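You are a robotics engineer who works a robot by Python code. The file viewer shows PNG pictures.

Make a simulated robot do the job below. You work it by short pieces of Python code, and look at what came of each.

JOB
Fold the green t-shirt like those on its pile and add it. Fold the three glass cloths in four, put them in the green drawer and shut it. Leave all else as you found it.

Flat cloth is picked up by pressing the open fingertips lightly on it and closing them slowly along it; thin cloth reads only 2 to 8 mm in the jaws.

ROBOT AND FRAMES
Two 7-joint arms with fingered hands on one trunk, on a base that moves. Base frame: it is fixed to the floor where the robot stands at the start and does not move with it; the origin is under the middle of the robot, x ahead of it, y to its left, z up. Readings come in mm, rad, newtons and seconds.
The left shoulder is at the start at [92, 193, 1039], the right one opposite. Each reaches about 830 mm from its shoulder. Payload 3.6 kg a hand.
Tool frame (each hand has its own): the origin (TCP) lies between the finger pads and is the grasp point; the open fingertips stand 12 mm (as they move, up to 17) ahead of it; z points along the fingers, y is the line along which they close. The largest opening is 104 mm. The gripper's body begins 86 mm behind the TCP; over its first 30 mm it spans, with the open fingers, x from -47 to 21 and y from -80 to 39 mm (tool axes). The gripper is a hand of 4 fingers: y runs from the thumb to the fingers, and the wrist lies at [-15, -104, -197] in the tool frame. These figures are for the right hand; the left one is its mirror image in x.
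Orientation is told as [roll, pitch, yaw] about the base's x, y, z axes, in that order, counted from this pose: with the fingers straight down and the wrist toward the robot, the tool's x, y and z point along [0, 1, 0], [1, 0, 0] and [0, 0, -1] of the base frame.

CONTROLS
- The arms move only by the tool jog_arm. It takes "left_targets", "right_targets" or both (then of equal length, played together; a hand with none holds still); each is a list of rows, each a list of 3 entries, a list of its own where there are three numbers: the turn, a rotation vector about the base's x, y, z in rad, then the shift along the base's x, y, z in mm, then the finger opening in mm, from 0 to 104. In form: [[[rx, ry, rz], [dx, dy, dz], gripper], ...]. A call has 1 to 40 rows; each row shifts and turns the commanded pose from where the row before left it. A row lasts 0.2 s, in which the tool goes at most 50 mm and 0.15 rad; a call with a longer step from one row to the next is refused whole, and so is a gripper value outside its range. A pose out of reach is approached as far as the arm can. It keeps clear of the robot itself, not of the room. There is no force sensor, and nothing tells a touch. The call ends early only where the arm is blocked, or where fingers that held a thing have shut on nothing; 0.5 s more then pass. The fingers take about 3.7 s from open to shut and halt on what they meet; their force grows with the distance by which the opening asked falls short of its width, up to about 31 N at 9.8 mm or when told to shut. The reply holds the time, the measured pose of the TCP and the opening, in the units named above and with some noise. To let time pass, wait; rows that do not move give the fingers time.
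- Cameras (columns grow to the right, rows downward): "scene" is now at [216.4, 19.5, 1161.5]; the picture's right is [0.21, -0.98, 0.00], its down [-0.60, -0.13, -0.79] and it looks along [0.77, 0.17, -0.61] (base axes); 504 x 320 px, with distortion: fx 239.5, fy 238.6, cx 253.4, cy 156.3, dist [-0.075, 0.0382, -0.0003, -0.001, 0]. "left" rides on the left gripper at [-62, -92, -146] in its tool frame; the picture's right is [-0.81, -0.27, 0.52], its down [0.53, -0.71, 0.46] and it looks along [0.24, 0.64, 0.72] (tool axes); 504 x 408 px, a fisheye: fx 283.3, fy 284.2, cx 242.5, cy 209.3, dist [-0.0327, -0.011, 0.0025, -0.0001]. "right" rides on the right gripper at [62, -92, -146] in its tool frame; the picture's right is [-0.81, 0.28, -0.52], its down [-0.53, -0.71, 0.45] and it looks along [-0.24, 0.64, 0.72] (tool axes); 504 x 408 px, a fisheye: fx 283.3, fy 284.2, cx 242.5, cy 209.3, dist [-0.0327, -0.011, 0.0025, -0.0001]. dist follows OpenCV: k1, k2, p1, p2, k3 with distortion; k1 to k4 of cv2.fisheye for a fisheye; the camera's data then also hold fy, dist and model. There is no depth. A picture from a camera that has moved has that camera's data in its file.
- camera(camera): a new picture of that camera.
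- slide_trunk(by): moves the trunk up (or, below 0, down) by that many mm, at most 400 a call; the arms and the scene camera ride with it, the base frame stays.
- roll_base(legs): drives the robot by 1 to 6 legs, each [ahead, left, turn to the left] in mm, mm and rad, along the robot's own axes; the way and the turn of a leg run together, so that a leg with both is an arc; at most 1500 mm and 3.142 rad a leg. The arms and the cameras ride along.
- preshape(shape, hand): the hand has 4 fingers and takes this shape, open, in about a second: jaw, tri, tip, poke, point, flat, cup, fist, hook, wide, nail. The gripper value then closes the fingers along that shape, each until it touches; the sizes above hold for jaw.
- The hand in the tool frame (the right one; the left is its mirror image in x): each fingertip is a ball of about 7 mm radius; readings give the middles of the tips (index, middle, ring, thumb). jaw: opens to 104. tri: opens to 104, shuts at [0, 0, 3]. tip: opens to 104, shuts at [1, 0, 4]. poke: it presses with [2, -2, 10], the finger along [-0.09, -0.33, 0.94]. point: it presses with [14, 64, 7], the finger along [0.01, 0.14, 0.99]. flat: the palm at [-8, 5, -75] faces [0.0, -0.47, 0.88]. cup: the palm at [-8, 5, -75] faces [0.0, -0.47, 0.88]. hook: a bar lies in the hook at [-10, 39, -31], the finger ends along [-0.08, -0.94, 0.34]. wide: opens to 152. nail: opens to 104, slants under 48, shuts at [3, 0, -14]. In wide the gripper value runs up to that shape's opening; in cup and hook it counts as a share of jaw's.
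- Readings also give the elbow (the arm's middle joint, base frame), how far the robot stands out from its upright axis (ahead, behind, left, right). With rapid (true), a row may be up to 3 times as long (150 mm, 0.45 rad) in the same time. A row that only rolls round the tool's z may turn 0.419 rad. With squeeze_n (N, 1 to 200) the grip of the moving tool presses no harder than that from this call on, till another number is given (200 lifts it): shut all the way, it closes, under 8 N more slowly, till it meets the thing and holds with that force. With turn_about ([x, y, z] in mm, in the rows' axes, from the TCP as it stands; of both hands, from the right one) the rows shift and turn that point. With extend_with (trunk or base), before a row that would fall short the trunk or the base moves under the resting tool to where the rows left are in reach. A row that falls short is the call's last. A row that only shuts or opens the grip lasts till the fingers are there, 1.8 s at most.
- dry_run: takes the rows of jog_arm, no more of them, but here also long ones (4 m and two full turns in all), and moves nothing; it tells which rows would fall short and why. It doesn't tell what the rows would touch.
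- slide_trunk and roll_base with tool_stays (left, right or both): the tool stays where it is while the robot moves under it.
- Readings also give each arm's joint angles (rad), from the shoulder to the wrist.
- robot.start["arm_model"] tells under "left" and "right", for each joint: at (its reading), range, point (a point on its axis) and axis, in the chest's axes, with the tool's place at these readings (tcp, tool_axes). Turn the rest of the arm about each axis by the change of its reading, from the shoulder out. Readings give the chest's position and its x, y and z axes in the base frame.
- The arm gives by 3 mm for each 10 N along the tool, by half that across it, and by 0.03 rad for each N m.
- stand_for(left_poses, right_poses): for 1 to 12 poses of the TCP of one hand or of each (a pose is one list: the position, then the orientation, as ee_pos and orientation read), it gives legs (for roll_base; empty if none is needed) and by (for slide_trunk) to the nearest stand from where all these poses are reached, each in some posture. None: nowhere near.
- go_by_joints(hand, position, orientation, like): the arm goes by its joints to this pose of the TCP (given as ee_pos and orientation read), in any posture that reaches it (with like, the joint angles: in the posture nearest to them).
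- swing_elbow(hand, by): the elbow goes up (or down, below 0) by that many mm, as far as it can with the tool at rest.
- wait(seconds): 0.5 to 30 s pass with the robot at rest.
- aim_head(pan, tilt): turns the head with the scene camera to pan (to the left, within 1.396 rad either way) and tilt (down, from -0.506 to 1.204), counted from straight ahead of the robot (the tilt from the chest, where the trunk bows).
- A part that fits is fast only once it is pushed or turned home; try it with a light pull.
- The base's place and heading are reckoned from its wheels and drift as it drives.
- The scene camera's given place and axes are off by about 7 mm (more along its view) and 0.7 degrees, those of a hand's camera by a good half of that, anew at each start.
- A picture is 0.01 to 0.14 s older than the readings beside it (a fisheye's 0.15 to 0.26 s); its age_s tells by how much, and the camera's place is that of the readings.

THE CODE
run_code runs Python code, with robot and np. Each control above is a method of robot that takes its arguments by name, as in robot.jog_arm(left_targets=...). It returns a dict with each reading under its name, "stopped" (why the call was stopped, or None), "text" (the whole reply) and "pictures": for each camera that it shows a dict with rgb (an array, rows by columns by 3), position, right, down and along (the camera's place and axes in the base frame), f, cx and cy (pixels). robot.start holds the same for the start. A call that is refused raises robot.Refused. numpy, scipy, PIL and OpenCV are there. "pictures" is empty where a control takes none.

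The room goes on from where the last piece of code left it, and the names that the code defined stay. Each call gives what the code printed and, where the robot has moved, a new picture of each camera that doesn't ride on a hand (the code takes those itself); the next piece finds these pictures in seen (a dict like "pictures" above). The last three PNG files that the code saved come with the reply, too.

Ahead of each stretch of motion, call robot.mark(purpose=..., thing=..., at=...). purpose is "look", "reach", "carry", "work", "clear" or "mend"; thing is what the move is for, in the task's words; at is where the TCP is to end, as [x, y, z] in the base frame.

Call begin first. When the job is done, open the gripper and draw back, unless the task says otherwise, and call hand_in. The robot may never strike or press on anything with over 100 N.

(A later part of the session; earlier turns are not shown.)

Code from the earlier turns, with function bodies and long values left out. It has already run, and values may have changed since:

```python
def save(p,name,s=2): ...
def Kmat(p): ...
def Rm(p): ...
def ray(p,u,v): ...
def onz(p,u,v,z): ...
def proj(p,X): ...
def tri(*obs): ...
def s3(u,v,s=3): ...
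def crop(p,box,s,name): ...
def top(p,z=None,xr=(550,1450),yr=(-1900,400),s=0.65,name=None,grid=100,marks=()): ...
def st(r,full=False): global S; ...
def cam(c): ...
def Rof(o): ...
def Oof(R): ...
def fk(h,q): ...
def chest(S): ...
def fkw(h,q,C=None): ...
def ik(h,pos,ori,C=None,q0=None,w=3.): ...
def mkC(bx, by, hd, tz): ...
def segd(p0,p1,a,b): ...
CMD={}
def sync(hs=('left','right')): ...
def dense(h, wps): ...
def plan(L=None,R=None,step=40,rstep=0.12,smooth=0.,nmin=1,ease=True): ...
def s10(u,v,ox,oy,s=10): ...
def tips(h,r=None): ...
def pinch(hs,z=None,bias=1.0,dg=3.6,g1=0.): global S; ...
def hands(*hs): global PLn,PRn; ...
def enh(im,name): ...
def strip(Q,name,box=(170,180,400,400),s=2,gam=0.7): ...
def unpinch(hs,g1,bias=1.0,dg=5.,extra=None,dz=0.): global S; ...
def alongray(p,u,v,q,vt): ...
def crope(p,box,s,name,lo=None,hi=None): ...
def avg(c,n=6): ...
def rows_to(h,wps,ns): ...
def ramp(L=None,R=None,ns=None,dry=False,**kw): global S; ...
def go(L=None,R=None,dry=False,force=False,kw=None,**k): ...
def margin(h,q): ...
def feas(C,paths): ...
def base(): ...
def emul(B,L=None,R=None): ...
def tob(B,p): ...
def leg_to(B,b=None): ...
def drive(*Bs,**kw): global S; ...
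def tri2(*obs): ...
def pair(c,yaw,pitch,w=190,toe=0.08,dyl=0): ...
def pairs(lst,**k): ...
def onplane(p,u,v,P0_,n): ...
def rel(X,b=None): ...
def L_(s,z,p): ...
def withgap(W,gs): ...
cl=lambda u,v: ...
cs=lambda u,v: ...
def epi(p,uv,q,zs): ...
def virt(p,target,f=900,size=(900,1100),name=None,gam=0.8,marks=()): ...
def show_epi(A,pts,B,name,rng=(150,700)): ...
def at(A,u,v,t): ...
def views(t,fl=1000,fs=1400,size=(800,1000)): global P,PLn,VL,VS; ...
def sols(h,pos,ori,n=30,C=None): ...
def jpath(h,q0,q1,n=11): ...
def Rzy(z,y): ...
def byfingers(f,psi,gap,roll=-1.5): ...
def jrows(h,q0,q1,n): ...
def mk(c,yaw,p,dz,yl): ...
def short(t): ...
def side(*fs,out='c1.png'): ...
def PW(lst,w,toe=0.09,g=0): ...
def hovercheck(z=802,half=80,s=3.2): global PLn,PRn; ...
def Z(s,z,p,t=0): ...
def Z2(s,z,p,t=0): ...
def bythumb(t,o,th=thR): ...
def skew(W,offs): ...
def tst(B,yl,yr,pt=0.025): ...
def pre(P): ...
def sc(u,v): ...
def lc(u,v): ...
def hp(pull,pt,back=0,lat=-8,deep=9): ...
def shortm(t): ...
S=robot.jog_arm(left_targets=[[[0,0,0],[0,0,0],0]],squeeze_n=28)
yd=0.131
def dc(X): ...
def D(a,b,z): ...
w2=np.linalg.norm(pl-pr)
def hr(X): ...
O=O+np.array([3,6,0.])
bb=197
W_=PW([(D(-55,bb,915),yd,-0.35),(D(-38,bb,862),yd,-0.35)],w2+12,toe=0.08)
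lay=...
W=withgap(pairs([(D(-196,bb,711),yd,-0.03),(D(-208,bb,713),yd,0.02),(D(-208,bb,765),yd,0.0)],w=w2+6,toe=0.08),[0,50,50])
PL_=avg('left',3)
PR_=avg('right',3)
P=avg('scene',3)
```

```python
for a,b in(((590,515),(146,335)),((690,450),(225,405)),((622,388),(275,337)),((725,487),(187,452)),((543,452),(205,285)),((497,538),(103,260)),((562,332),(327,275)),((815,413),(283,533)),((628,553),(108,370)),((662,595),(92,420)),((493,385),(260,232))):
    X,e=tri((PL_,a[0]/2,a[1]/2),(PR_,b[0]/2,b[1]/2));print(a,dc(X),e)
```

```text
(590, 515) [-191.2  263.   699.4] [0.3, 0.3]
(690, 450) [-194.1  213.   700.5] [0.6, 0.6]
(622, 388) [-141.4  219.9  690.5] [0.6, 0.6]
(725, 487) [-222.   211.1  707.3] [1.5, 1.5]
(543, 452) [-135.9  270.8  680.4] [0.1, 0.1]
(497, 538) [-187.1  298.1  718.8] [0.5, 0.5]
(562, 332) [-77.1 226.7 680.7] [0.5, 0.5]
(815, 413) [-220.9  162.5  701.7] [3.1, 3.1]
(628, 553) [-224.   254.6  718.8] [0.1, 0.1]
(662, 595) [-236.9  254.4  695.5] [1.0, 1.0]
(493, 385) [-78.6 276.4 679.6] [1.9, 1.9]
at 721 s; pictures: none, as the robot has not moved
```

```python
print(onz(P,437.5,151.5,806),onz(P,416,121,806))
b=base();hv=[(D(-170,bb-20,850),yd,-0.08),(tob(b,(590,0,885)),0.1,-0.12)]
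go(**withgap(pairs(hv,w=172,toe=0.08),[50,50]),step=32)
P=avg('scene',3);virt(P,D(-130,bb,690),f=1500,size=(1000,700),name='s.png')
robot.mark(purpose='reach',thing='blue glass cloth',at=[815,-790,814])
drive([180,-855,0.11])
P=avg('scene',2)
PL_=avg('left',3);PR_=avg('right',4)
top(PL_,808,(740,1020),(-950,-620),1.8,'a.png',grid=20);top(PR_,808,(740,1020),(-950,-620),1.8,'b.png',grid=20);side('a.png','b.png')
```

```text
[ 793.52354182 -677.52432209  806.        ] [ 949.81797724 -670.21373626  806.        ]
t 723.6 rows 11 err {'left': [0.2, -0.1, -0.4], 'right': [0.6, 0.3, 0.0]} gaps 49.0 48.0
t 730.2 stopped None base [180.9, -840.1, 0.115] [756.8, -684.6, 884.2] [778.9, -855.0, 884.7] gaps 49.0 48.0
at 730 s; pictures: scene, s.png, c1.png
```

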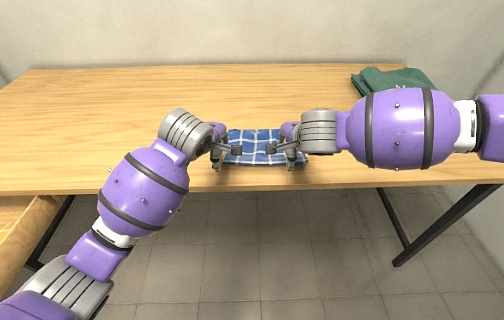

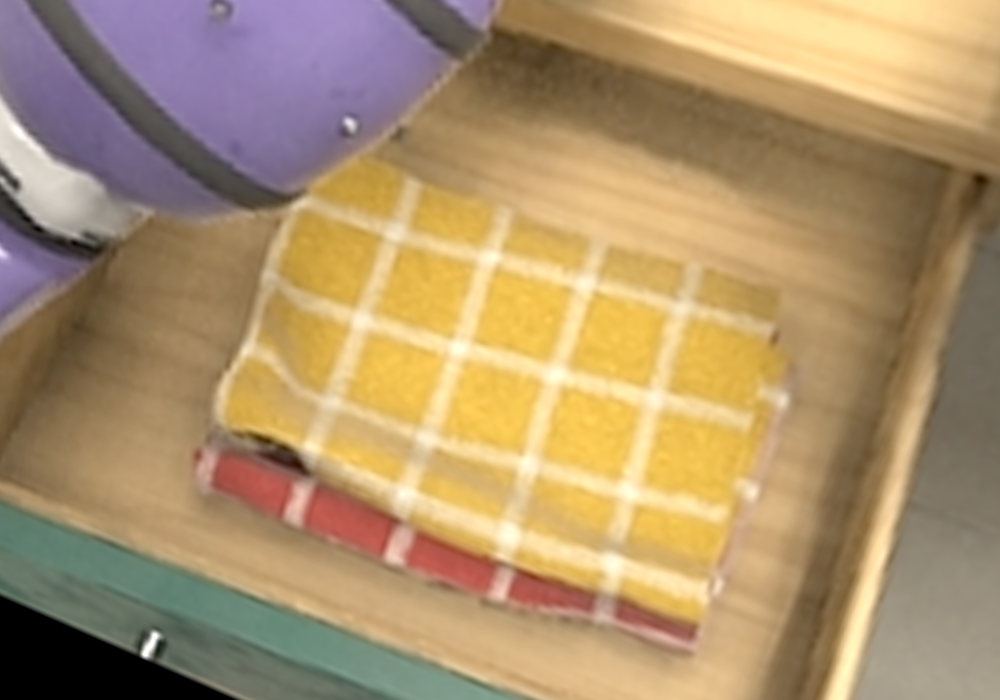

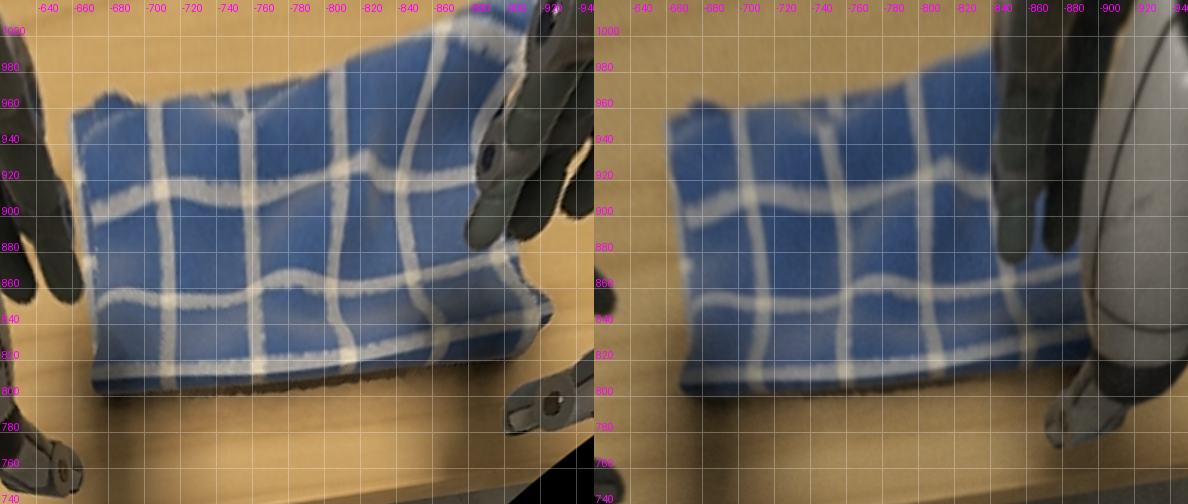

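```python
yy=0.085;uy_=np.array([np.cos(yy),np.sin(yy),0])
cy=np.array([808,-785,0.])+uy_*21
W=withgap(pairs([(cy+[-15,3,862],0.1,-0.11),(cy+[0,0,838],yy,-0.1)],w=171,toe=0.08),[50,50])
go(**W,step=25)
hovercheck(z=806,half=70,s=3.8);print(tips('left'),tips('right'))
```

```text
t 731.7 rows 5 err {'left': [-0.3, -0.1, 0.4], 'right': [0.4, 0.2, 0.2]} gaps 49.0 48.0
[[ 853.8 -704.   837.5]
 [ 853.9 -685.9  836.9]
 [ 853.4 -671.1  841.8]
 [ 789.1 -698.2  831.5]] [[ 867.2 -857.8  837.9]
 [ 870.2 -873.5  837.1]
 [ 871.8 -891.1  841.4]
 [ 804.2 -873.2  832.9]]
at 732 s; pictures: scene, c1.png
```

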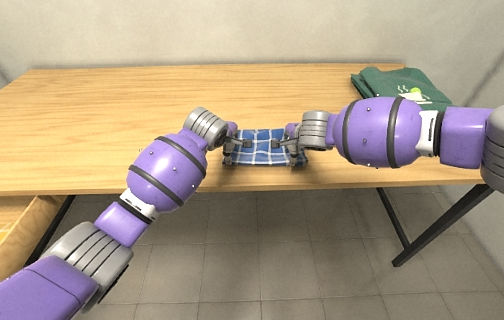

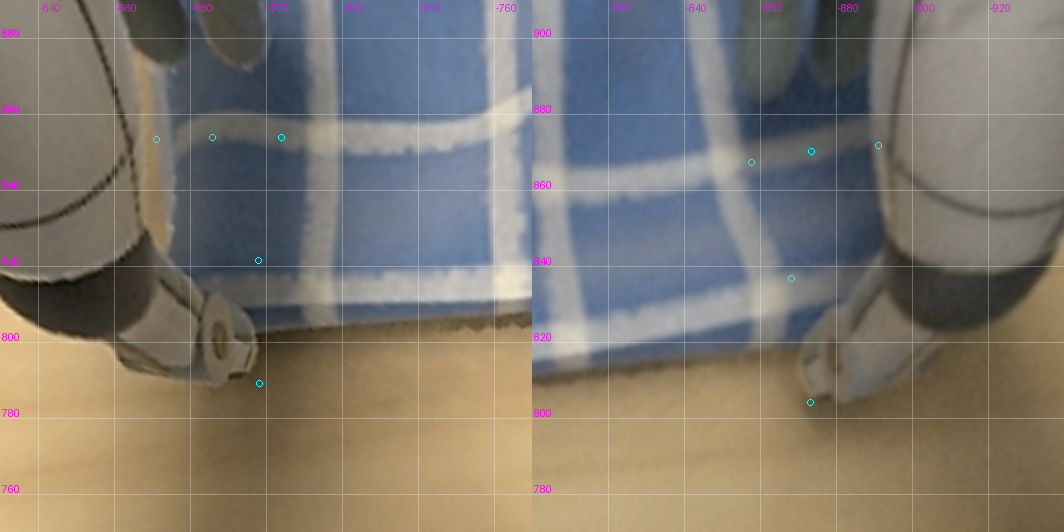

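```python
pl_=CMD['left'][0]+uy_*1+[0,-4,0];pr_=CMD['right'][0]+uy_*3+[0,-3,0];pl_[2]=pr_[2]=814
ramp(L=[(pl_+[0,0,8],CMD['left'][1],50),(pl_,CMD['left'][1],50)],R=[(pr_+[0,0,8],CMD['right'][1],50),(pr_,CMD['right'][1],50)],ns=[2,2])
pinch(['left','right'],z=813.5,bias=1,dg=3.6)
hands()
```

```text
t 732.9 None [('left', 49.0, [822.3, -702.6, 815.1]), ('right', 48.2, [838.9, -871.8, 815.8])]
t 736.4 None [('left', 10.0, [845.7, -702.5, 815.3]), ('right', 9.2, [862.0, -866.7, 815.8])]
at 736 s; pictures: scene, left.png, right.png
```

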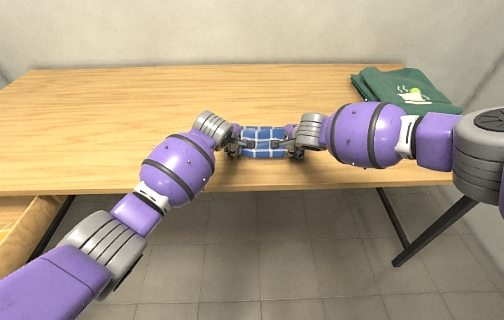

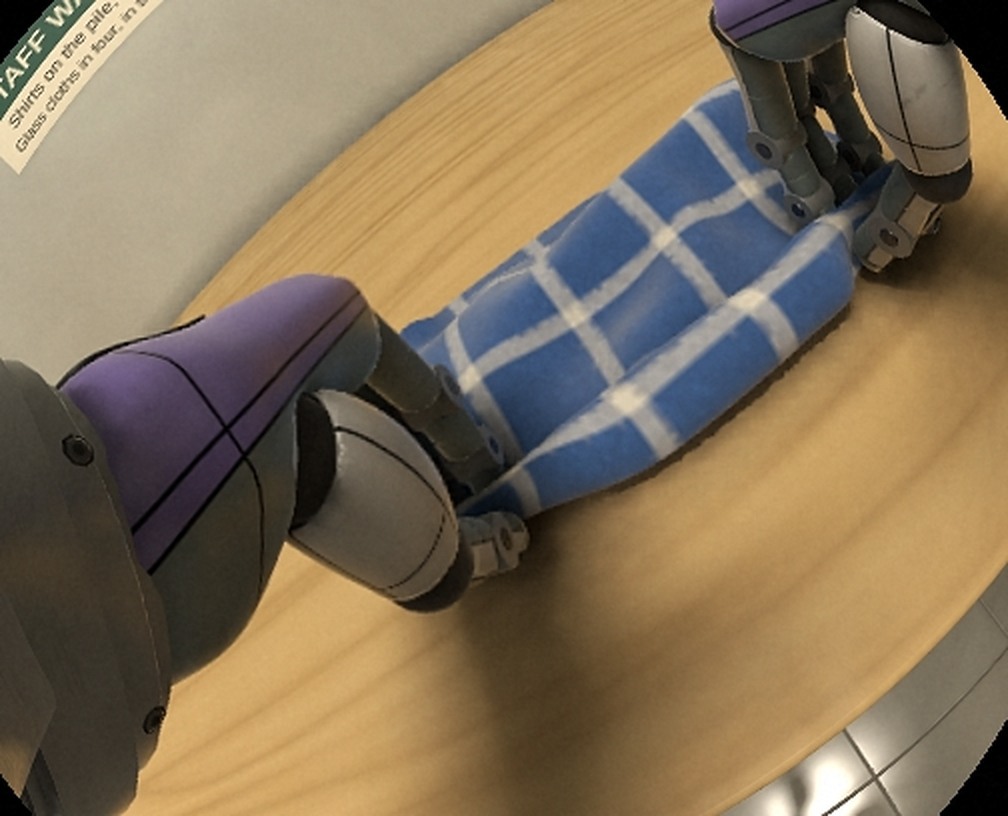

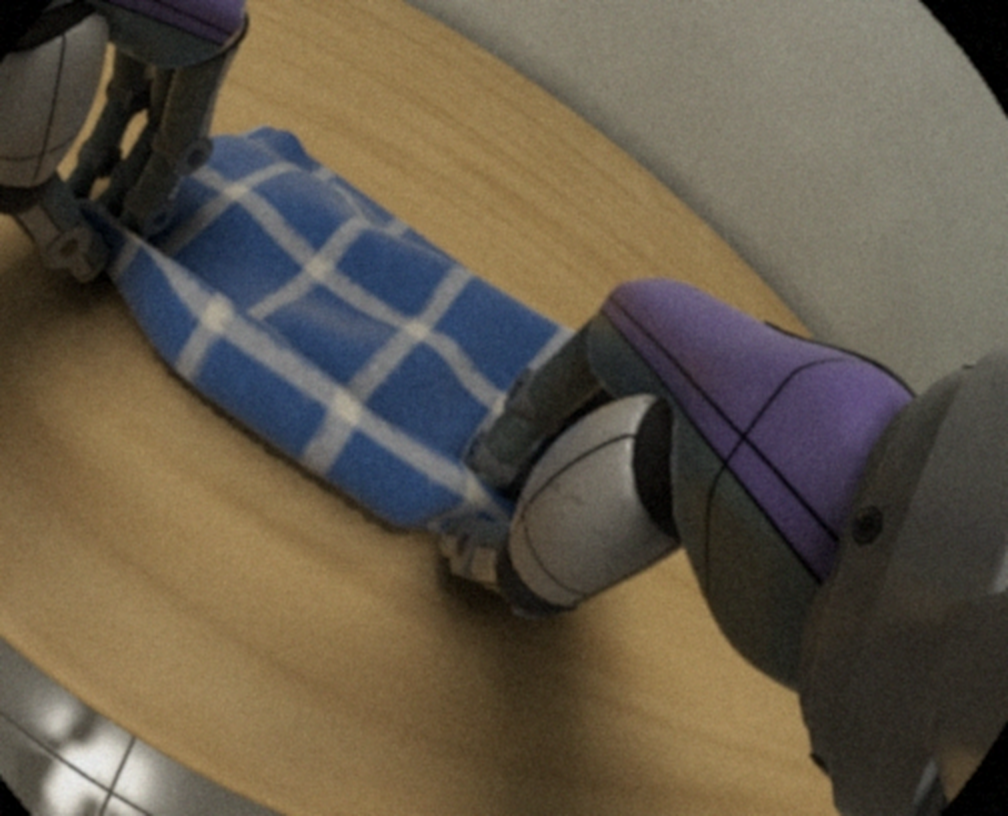

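```python
robot.mark(purpose='carry',thing='blue glass cloth',at=D(-190,bb,722).round().tolist())
pl=CMD['left'][0].copy();pr=CMD['right'][0].copy();c0=(pl+pr)/2;w2=np.linalg.norm(pl-pr);y0=np.arctan2(*(pl-pr)[:2]*[-1,1]);print(c0,w2,y0)
b=base();cE=tob(b,(570,110,1010));print(cE)
lift=[(c0+[3,0,28],y0,-0.13),(c0+[0,10,105],y0+0.02,-0.25),((c0[0]-40,c0[1]+50,1000),0.13,-0.35),(cE,b[2]+0.043,-0.35)]
go(**PW(lift,w2+2,toe=0.08),step=22)
P=avg('scene',3);virt(P,cE-[0,0,90],f=1200,size=(900,700),name='s.png')
hands()
```

```text
[ 854.14062719 -784.56857394  813.5       ] 166.27945529298307 0.09753884499630223
[ 734.51289134 -665.62096134 1010.        ]
t 740.2 rows 16 err {'left': [-0.3, -1.0, 0.2], 'right': [-0.1, -0.5, 0.5]} gaps 10.0 9.0
at 742 s; pictures: scene, s.png, left.png, right.png
```

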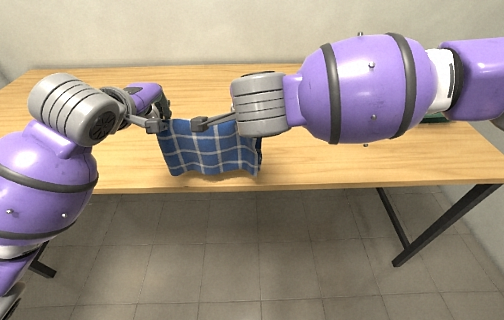

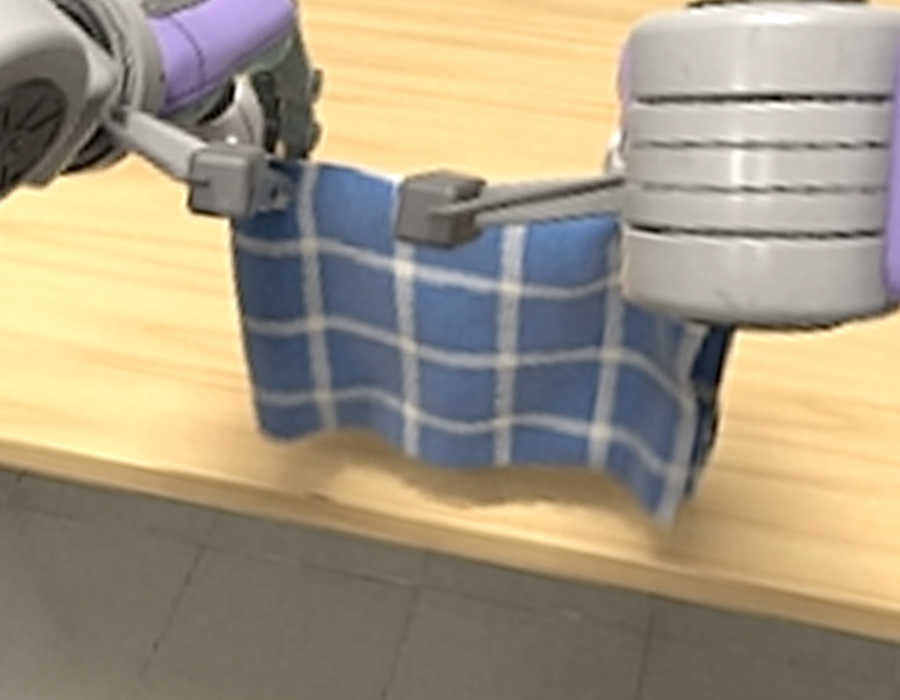

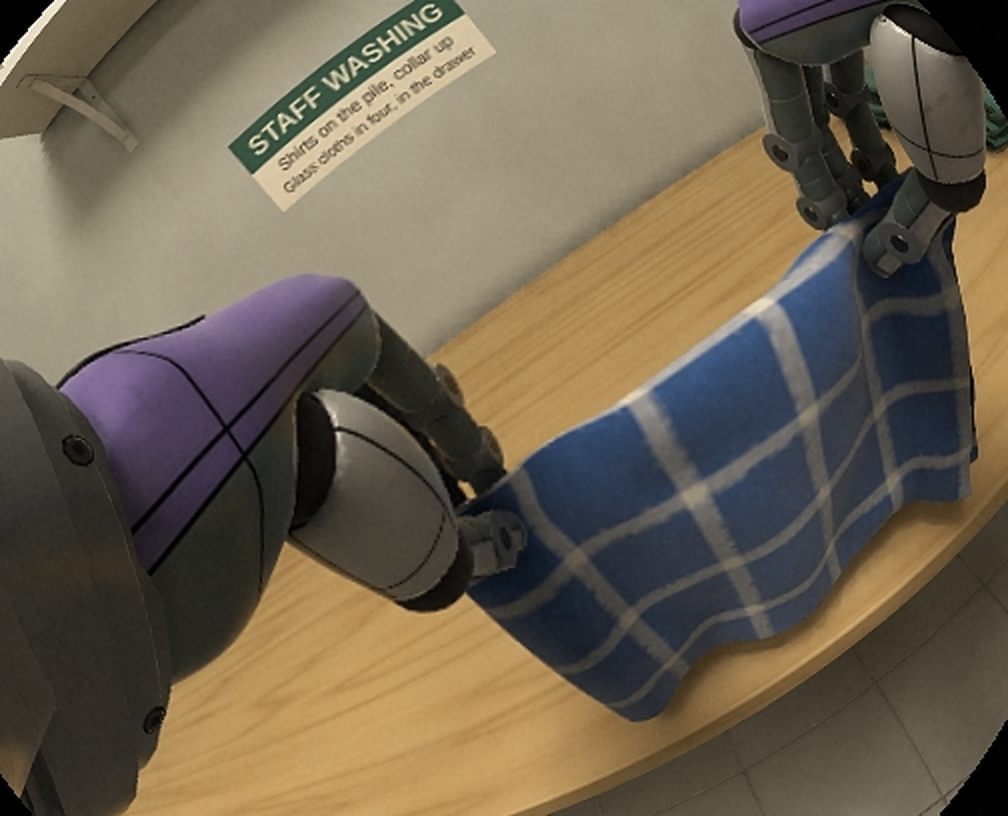

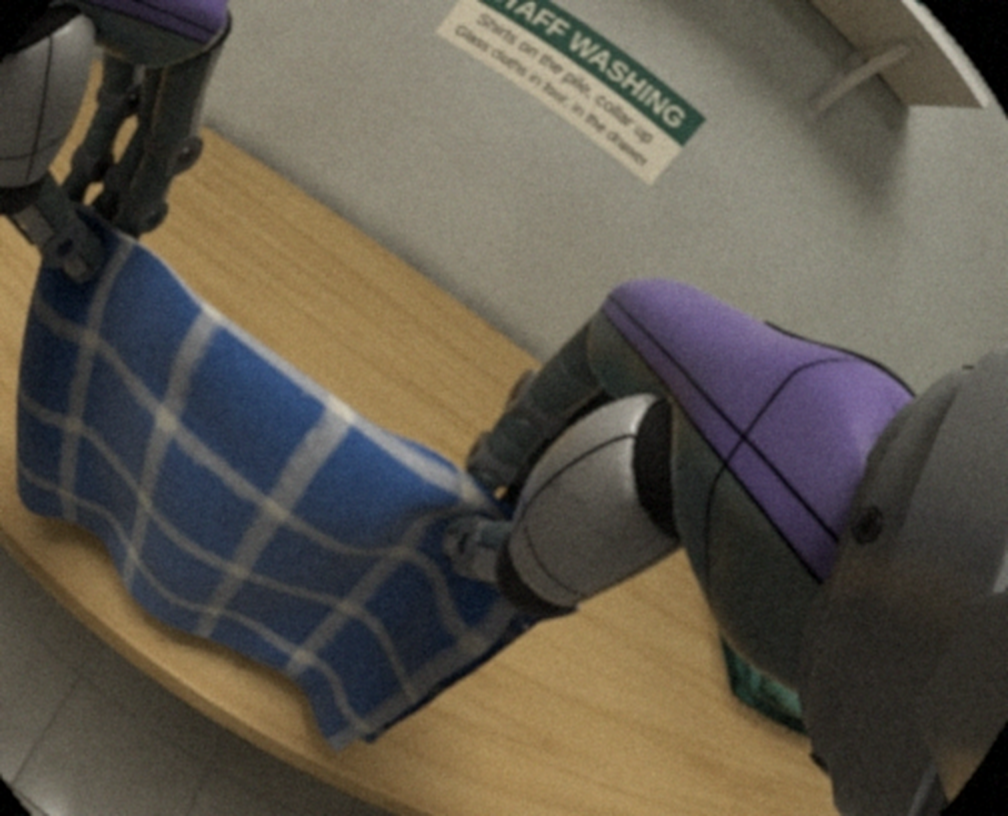

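```python
drive([56,-166,0.088])
P=avg('scene',3);save(P,'s.png',2)
top(P,760,(280,680),(-300,300),1.6,'t.png',grid=50,marks=[D(-310,-5,760),D(-310,423,760),D(-295,-5,760),D(-295,423,760)])
PL_=avg('left',2);PR_=avg('right',2)
for a,b in(((757,610),(131,560)),((965,497),(335,748)),((895,478),(300,660)),((690,668),(68,516))):
    X,e=tri((PL_,a[0]/2,a[1]/2),(PR_,b[0]/2,b[1]/2));print(hr(X),e)
```

```text
t 748.1 stopped None base [49.7, -165.9, 0.098] [595.3, 79.4, 1010.3] [618.6, -86.8, 1010.5] gaps 10.0 9.0
[  -6.   23. -129.] [1.7, 1.7]
[ -12. -112. -173.] [1.2, 1.2]
[  -1.  -68. -123.] [2.3, 2.3]
[  -7.   64. -137.] [0.8, 0.8]
at 749 s; pictures: scene, s.png, t.png
```

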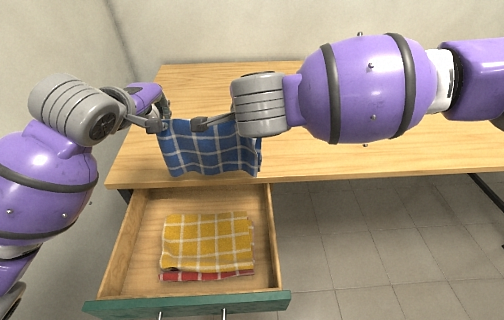

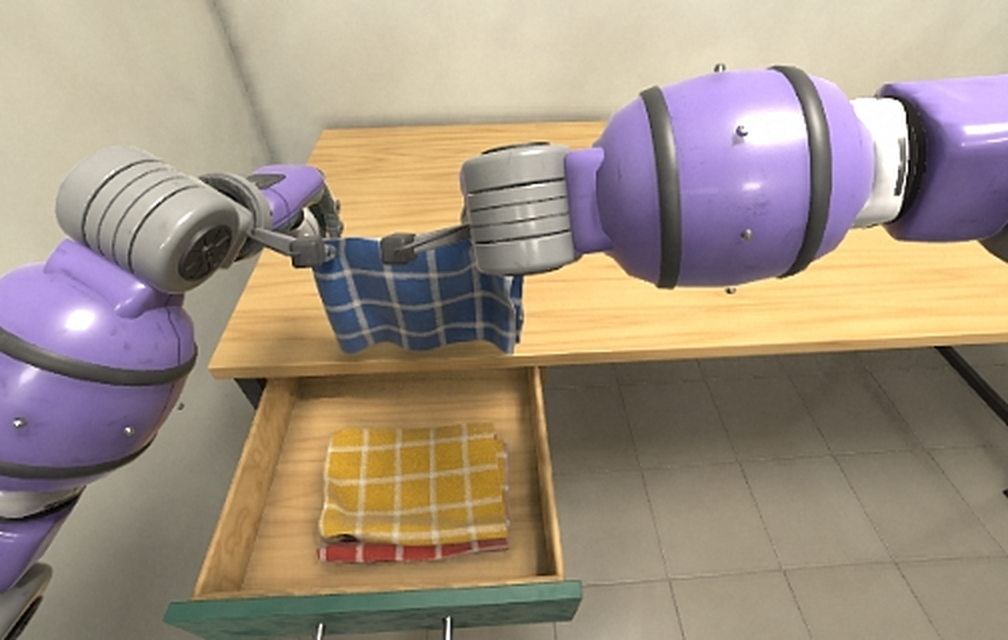

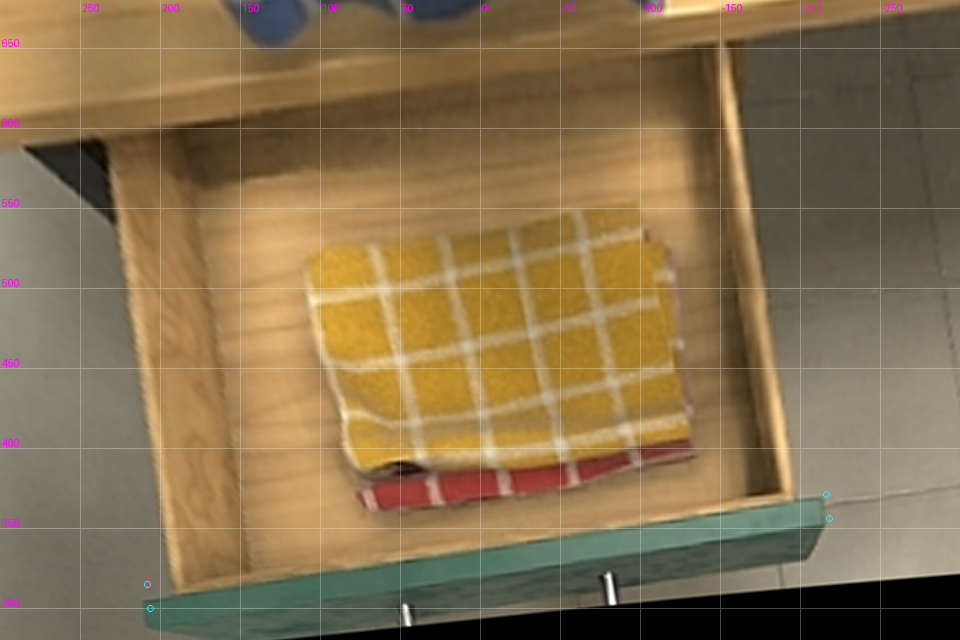

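```python
yd=0.145; ud=np.array([np.cos(yd),np.sin(yd),0]); vd=np.array([-np.sin(yd),np.cos(yd),0]); O=np.array([659.,-165.,0])
bb=200
go(**PW([(D(-55,bb,985),yd,-0.35),(D(-55,bb,915),yd,-0.35),(D(-42,bb,865),yd,-0.35),(D(-43,bb,841),yd,-0.35),(D(-84,bb,823),yd,-0.32),(D(-130,bb,788),yd,-0.24),(D(-166,bb,750),yd,-0.13),(D(-184,bb,724),yd,-0.05)],w2+2,toe=0.08),step=17)
P=avg('scene',2)
hands()
```

```text
t 754.2 rows 24 err {'left': [-0.6, 0.1, -0.3], 'right': [0.1, 0.5, -0.4]} gaps 9.8 8.8
at 754 s; pictures: scene, left.png, right.png
```

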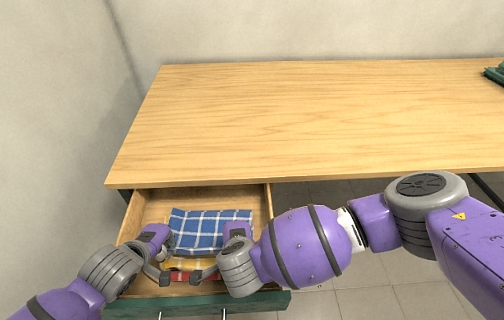

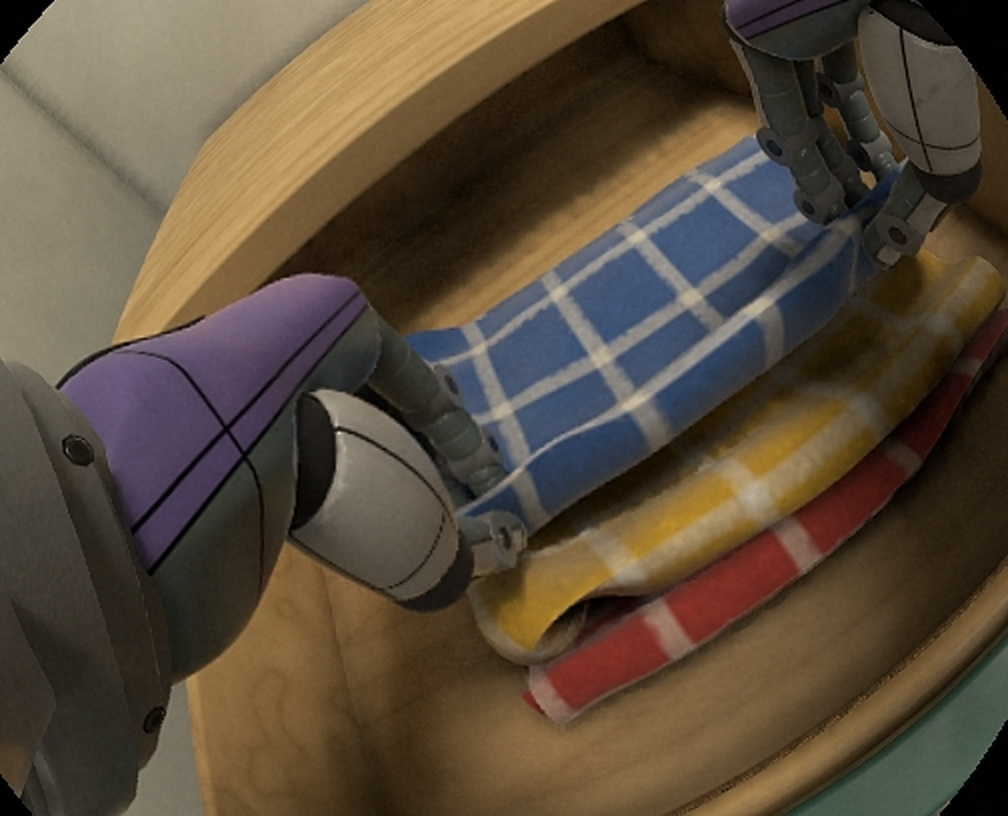

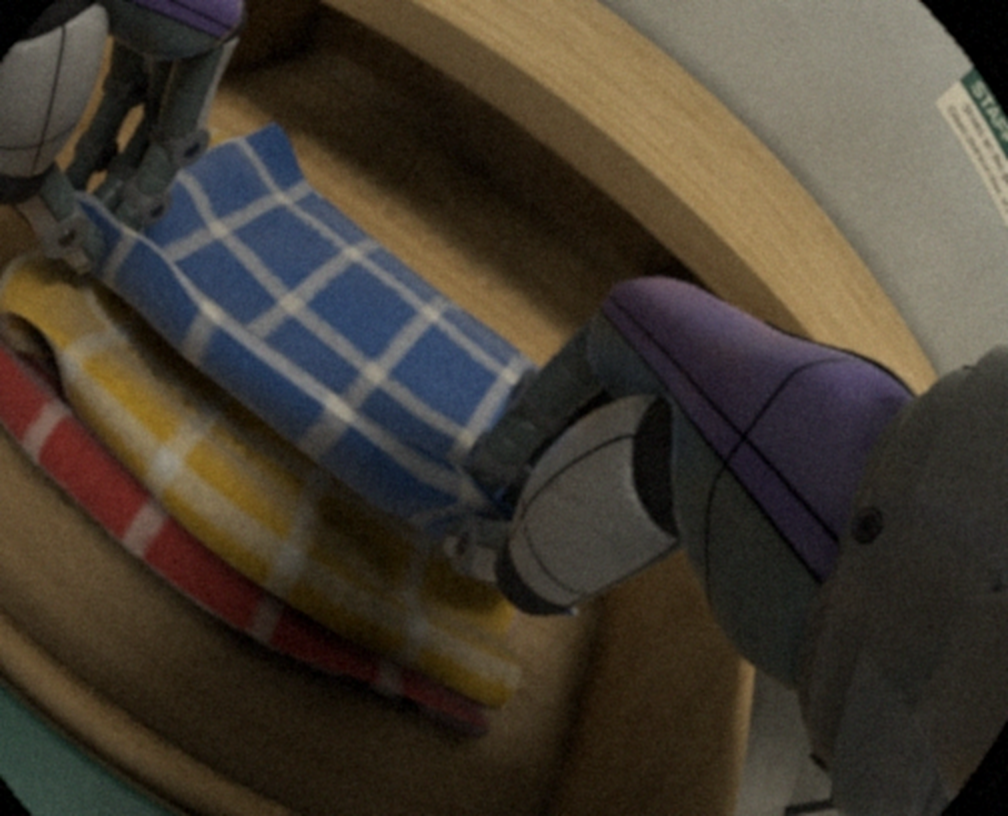

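```python
robot.mark(purpose='clear',thing='blue glass cloth',at=D(-200,bb,790).round().tolist())
W=withgap(pairs([(D(-192,bb,728),yd,-0.03),(D(-202,bb,736),yd,0.02),(D(-202,bb,790),yd,0.0)],w=w2+2,toe=0.08),[0,48,48])
ramp(**W,ns=[1,7,3])
PL_=avg('left',3);PR_=avg('right',4);save(PL_,'l.png',2);save(PR_,'r.png',2)
P=avg('scene',3);virt(P,D(-130,bb,700),f=1500,size=(1000,700),name='s.png')
```

```text
t 756.9 None [('left', 45.0, [417.6, 87.0, 790.0]), ('right', 46.2, [442.0, -79.9, 789.0])]
at 757 s; pictures: scene, l.png, r.png, s.png
```

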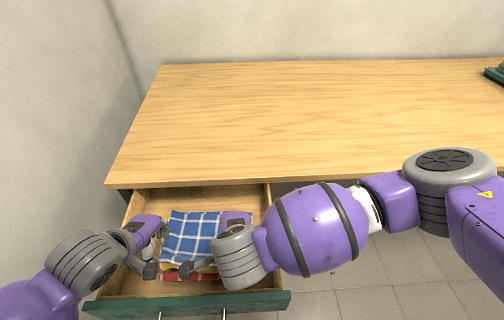

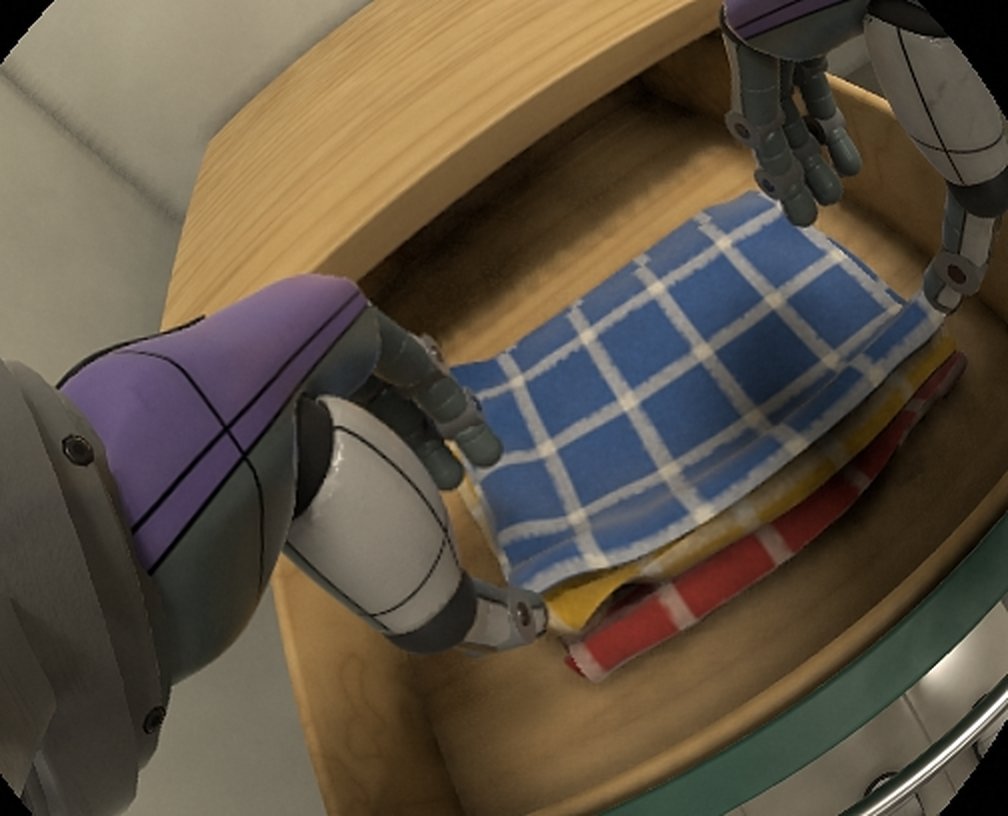

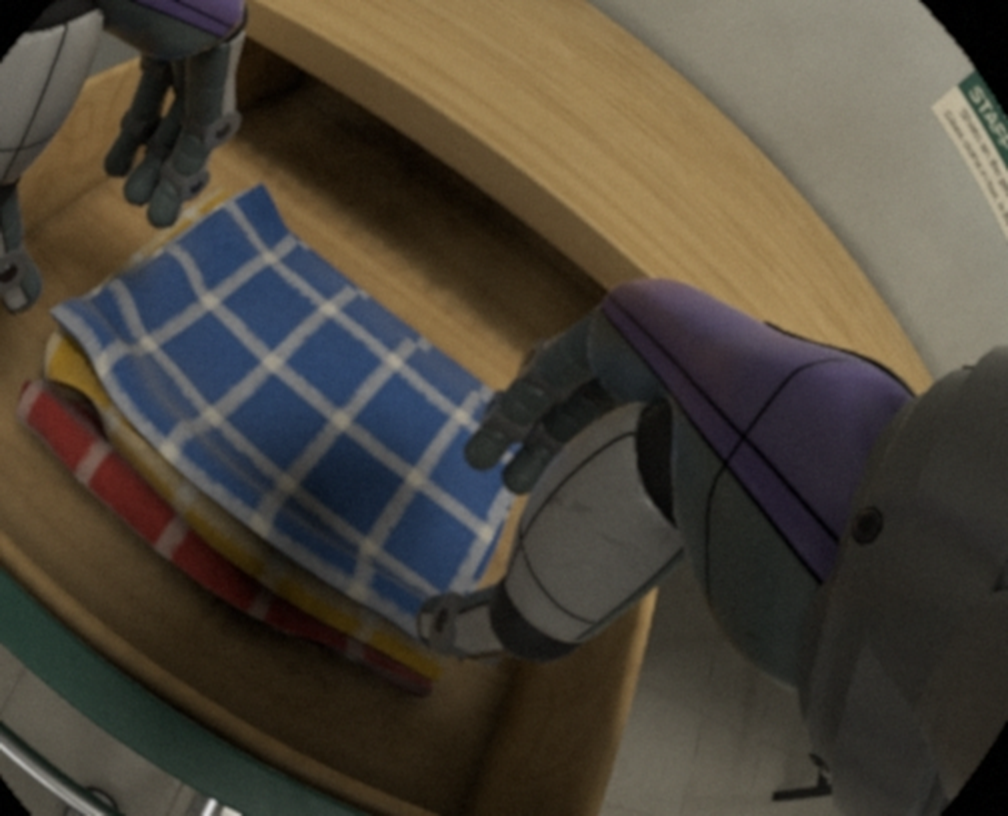

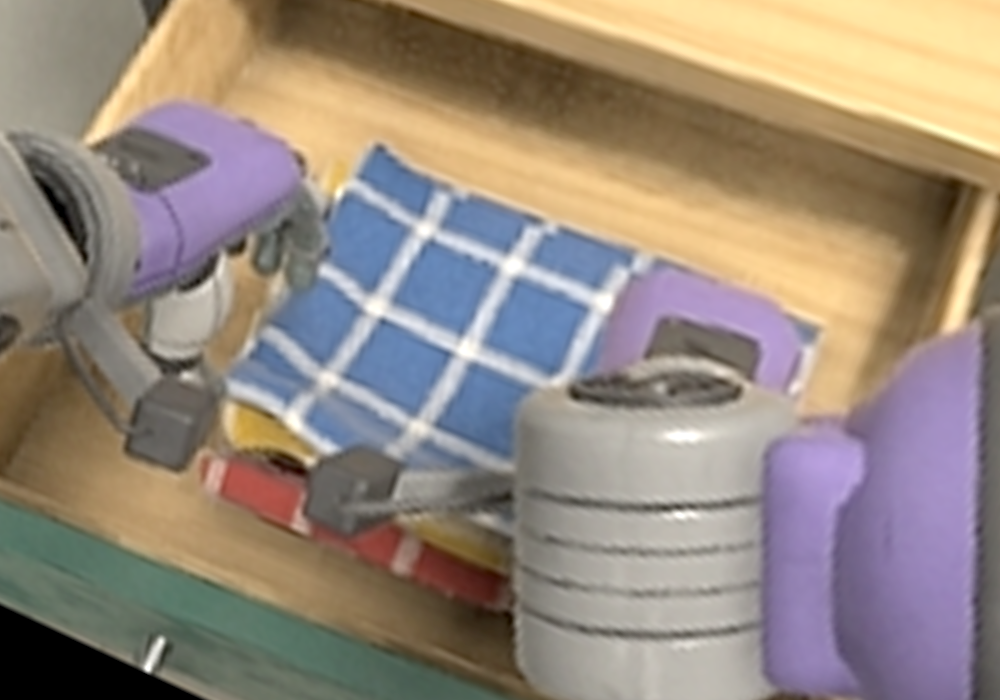

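```python
for a,b in(((520,588),(54,310)),((593,560),(108,357)),((700,510),(172,447)),((789,440),(261,523)),((872,368),(362,590)),((577,517),(146,345)),((669,470),(208,418)),((755,418),(284,482)),((833,360),(369,548)),((627,398),(271,362)),((516,383),(272,255)),((722,243),(461,413))):
    X,e=tri((PL_,a[0]/2,a[1]/2),(PR_,b[0]/2,b[1]/2));print(a,dc(X),e)
# underside of the table edge
for p_,uvs in((PL_,((420,245),(560,130),(650,70))),(PR_,((300,55),(450,165),(600,285)))):
    for uv in uvs:
        c=np.array(p_['position']);d=onz(p_,uv[0]/2,uv[1]/2,700)-c;t=((D(-15,0,0)-c)@ud)/(d@ud);print(uv,dc(c+t*d))
```

```text
(520, 588) [-213.4  295.4  749.1] [4.1, 4.1]
(593, 560) [-205.2  271.8  724.5] [0.7, 0.7]
(700, 510) [-213.5  224.3  719.6] [2.3, 2.3]
(789, 440) [-213.3  176.5  716.7] [3.8, 3.8]
(872, 368) [-214.7  127.6  721.4] [3.5, 3.5]
(577, 517) [-176.6  271.9  705.8] [3.1, 3.1]
(669, 470) [-183.2  224.7  702.7] [3.7, 3.7]
(755, 418) [-186.3  178.5  701. ] [2.4, 2.4]
(833, 360) [-188.7  129.5  700.7] [2.5, 2.5]
(627, 398) [-134.5  220.7  698.7] [4.0, 4.0]
(516, 383) [-71.5 267.2 691.9] [2.3, 2.3]
(722, 243) [-90.3 122.1 702.2] [2.9, 2.9]
(420, 245) [-15.  261.2 774.6]
(560, 130) [-15.  156.9 780.2]
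(650, 70) [-15.   87.5 781.3]
(300, 55) [-15.  330.5 781.7]
(450, 165) [-15.  212.4 775.5]
(600, 285) [-15.  102.1 774.6]
at 757 s; pictures: none, as the robot has not moved
```

```python
P=avg('scene',6);PL_=avg('left',4);PR_=avg('right',8)
T_=D(-210,295,730)
VA=virt(PL_,T_,f=1100,size=(600,600),name='a.png');VB=virt(PR_,T_,f=1400,size=(600,600),name='b.png');VC=virt(P,T_,f=4200,size=(600,600),name='c.png')
side('a.png','b.png','c.png')
```

```text
at 757 s; pictures: c1.png
```

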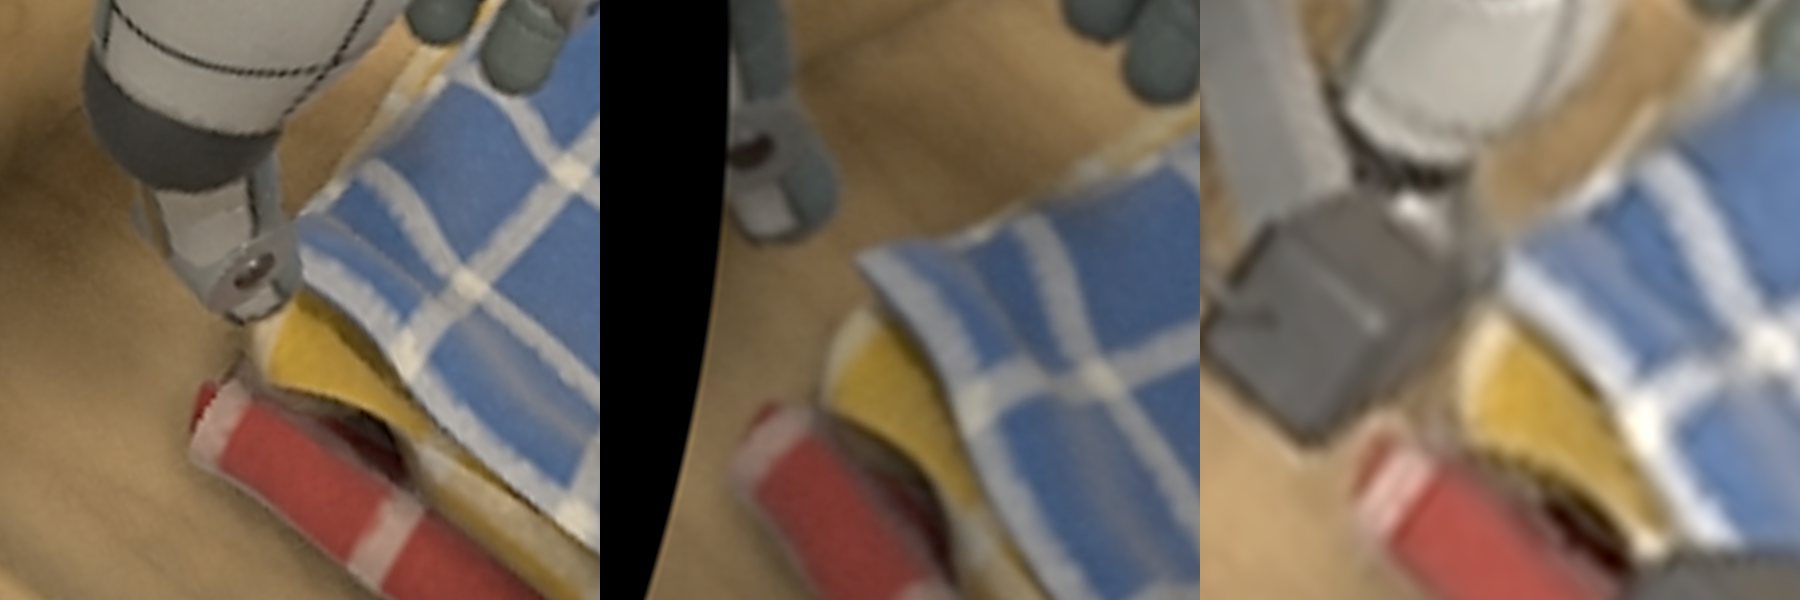

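```python
for a,b,c in(((292,252),(858-600,258),(1497-1200,262)),((372,168),(1028-600,220),(1655-1200,165)),((468,283),(1098-600,380),(1772-1200,345)),((405,350),(978-600,412),(1640-1200,425)),((272,375),(828-600,400),(1468-1200,440))):
    try:
        X,e=tri((VA,*a),(VB,*b),(VC,*c));print(dc(X),e)
    except Exception as ex: print(ex)
```

```text
[-216.7  292.2  754.9] [3.5, 4.3, 2.2]
[-173.   299.8  724.9] [4.0, 2.7, 3.5]
[-174.9  270.8  704.1] [3.9, 3.5, 3.9]
[-208.2  269.   725.4] [3.9, 2.8, 3.4]
[-228.5  287.5  724.2] [4.3, 2.4, 3.9]
at 757 s; pictures: none, as the robot has not moved
```

```python
robot.mark(purpose='work',thing='glass cloths in the drawer',at=D(-212,284,706).round().tolist())
b=base();oL=[0,0.0,yd-0.05]
Lw=[(D(-212,285,775),oL,14),(D(-212,284,730),oL,8),(D(-212,284,706),oL,8),(D(-212,284,706),oL,8),(D(-214,284,795),oL,30)]
r0=CMD['right'][0].copy();rest=tob(b,(520,-230,930))
Rw=[(r0+[10,-5,70],[0,-0.1,yd+0.08],50),(r0+[50,-90,110],[0,-0.2,0.25],55),(r0+[90,-190,130],[0,-0.3,0.27],60),((r0+[90,-190,130])*0.6+rest*0.4,[0,-0.35,0.28],60),(rest,[0,-0.4,0.3],60)]
ramp(L=Lw,R=Rw,ns=[5,3,3,2,4])
PL_=avg('left',3);save(PL_,'l.png',2)
P=avg('scene',5);VC=virt(P,D(-130,bb,700),f=1700,size=(1100,750),name='s.png')
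st(S)
```

```text
t 760.7 None [('left', 30.0, [405.9, 85.4, 794.3]), ('right', 59.5, [589.9, -343.4, 929.0])]
t 760.7 stopped None
left [405.9, 85.4, 794.3] [-0.003, 0.0, 0.096] gap 30.0 q [0.194, 0.681, -0.246, 2.299, 0.204, -1.251, 0.634] elb [43.0, 218.0, 954.0]
right [589.9, -343.4, 929.0] [-0.004, -0.4, 0.3] gap 59.5 q [1.951, 1.262, -1.981, 2.18, 0.087, -0.712, 1.532] elb [278.0, -628.0, 1182.0]
base [49.7, -165.8, 0.098] out [570.0, 260.0, 460.0, 550.0] chest [94.8, -162.0, 1209.2] [0.9, 0.0864, -0.4271] trunk [-432.0, 104.0]
at 761 s; pictures: scene, l.png, s.png
```

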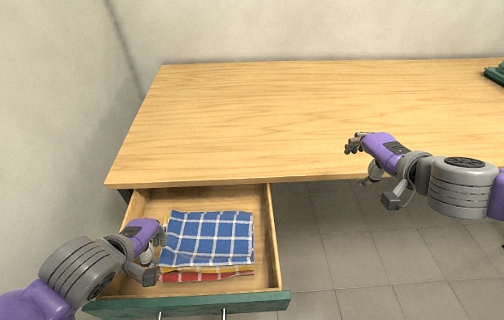

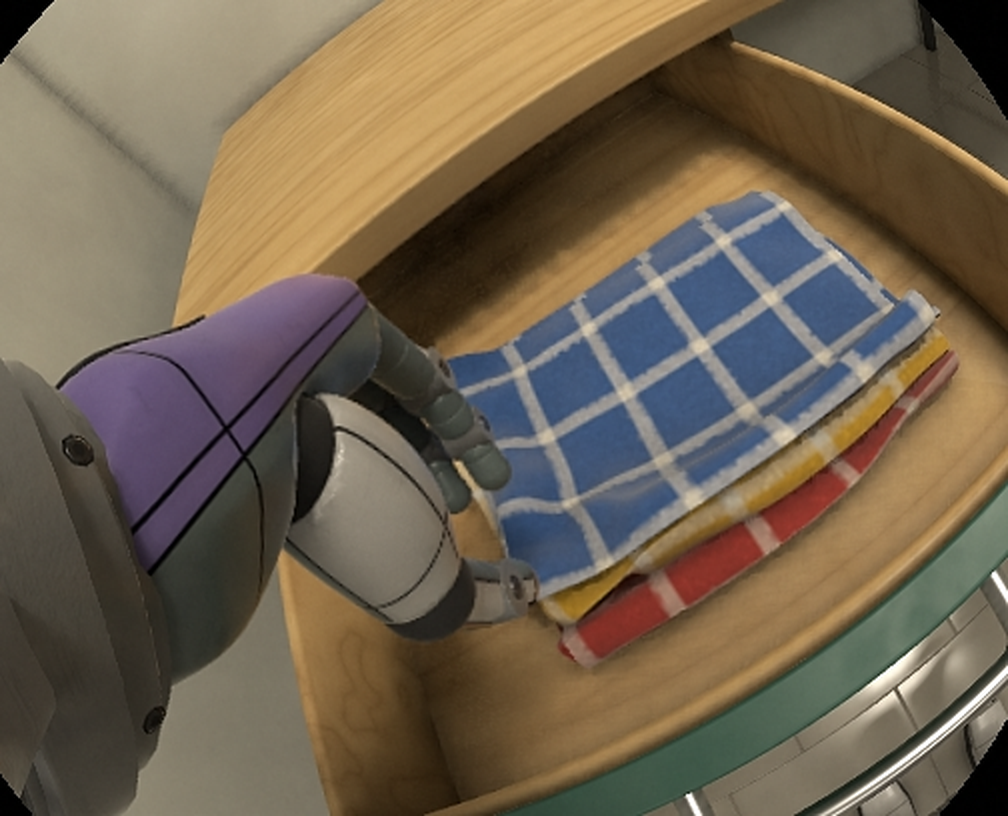

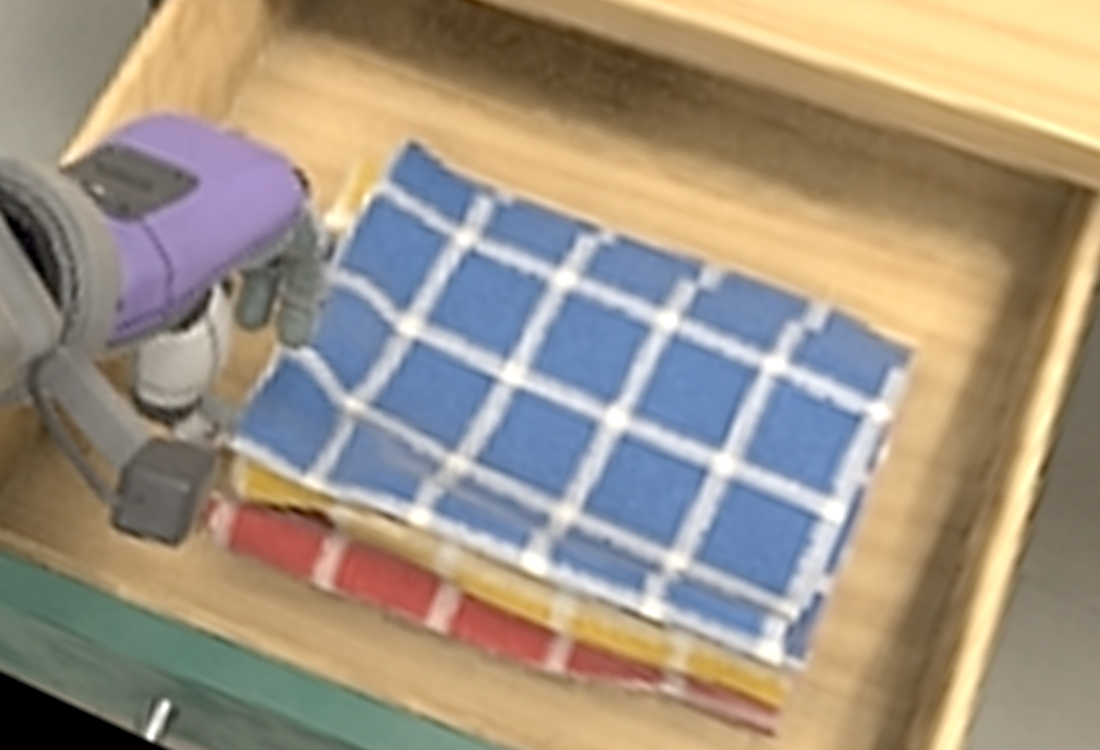

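```python
for a,c in(((926,308),(775,650)),((862,372),(655,607)),((603,562),(317,478)),((779,434),(535,560)),((543,592),(236,441)),((823,358),(680,562))):
    X,e=tri((PL_,a[0]/2,a[1]/2),(VC,*c));print(dc(X),e)
print('bar',[dc(onz(PL_,u/2,v/2,708.5)) for u,v in((860,790),(1000,688))],'post',dc(onz(PL_,692/2,797/2,708.5)),dc(onz(PL_,996/2,577/2,708.5)))
```

```text
[-211.8   77.5  717.1] [1.6, 1.6]
[-210.4  124.7  709.1] [1.0, 1.0]
[-193.5  280.   665.7] [1.5, 1.5]
[-207.7  174.7  705.3] [1.6, 1.6]
[-206.9  303.9  706.3] [0.5, 0.5]
[-179.2  124.2  683.3] [1.3, 1.3]
bar [array([-357.8,  222.6,  708.5]), array([-361.7,  154.8,  708.5])] post [-323.   281.8  708.5] [-322.1  132.9  708.5]
at 761 s; pictures: none, as the robot has not moved
```

```python
robot.mark(purpose='reach',thing='green drawer',at=D(-326,205,740).round().tolist())
A1=[(D(-270,255,815),[0,-0.25,yd],16),(D(-335,220,800),[0,-0.55,yd],4),(D(-342,205,745),[0,-0.7,yd],0),(D(-326,205,740),[0,-0.72,yd],0)]
A2=[(D(-300,205,740),[0,-0.75,yd],0),(D(-70,205,740),[0,-0.95,yd],0),(D(-34,205,740),[0,-0.95,yd],0)]
print(shortm(emul(base(),L=[(a,b) for a,b,_ in A1+A2])))
ramp(L=A1,ns=[3,3,3,2])
robot.mark(purpose='work',thing='green drawer',at=D(-13,205,740).round().tolist())
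ramp(L=A2,ns=[2,9,3])
print(dc(np.array(S['left_ee_pos'])))
PL_=avg('left',3);save(PL_,'l.png',2)
P=avg('scene',4);save(P,'s.png',3)
```

```text
every row is in reach
t 763.7 None [('left', 0.0, [304.5, -9.3, 740.0])]
t 766.9 None [('left', 0.0, [593.7, 33.2, 738.9])]
[-36.  205.6 738.9]
at 767 s; pictures: scene, l.png, s.png
```

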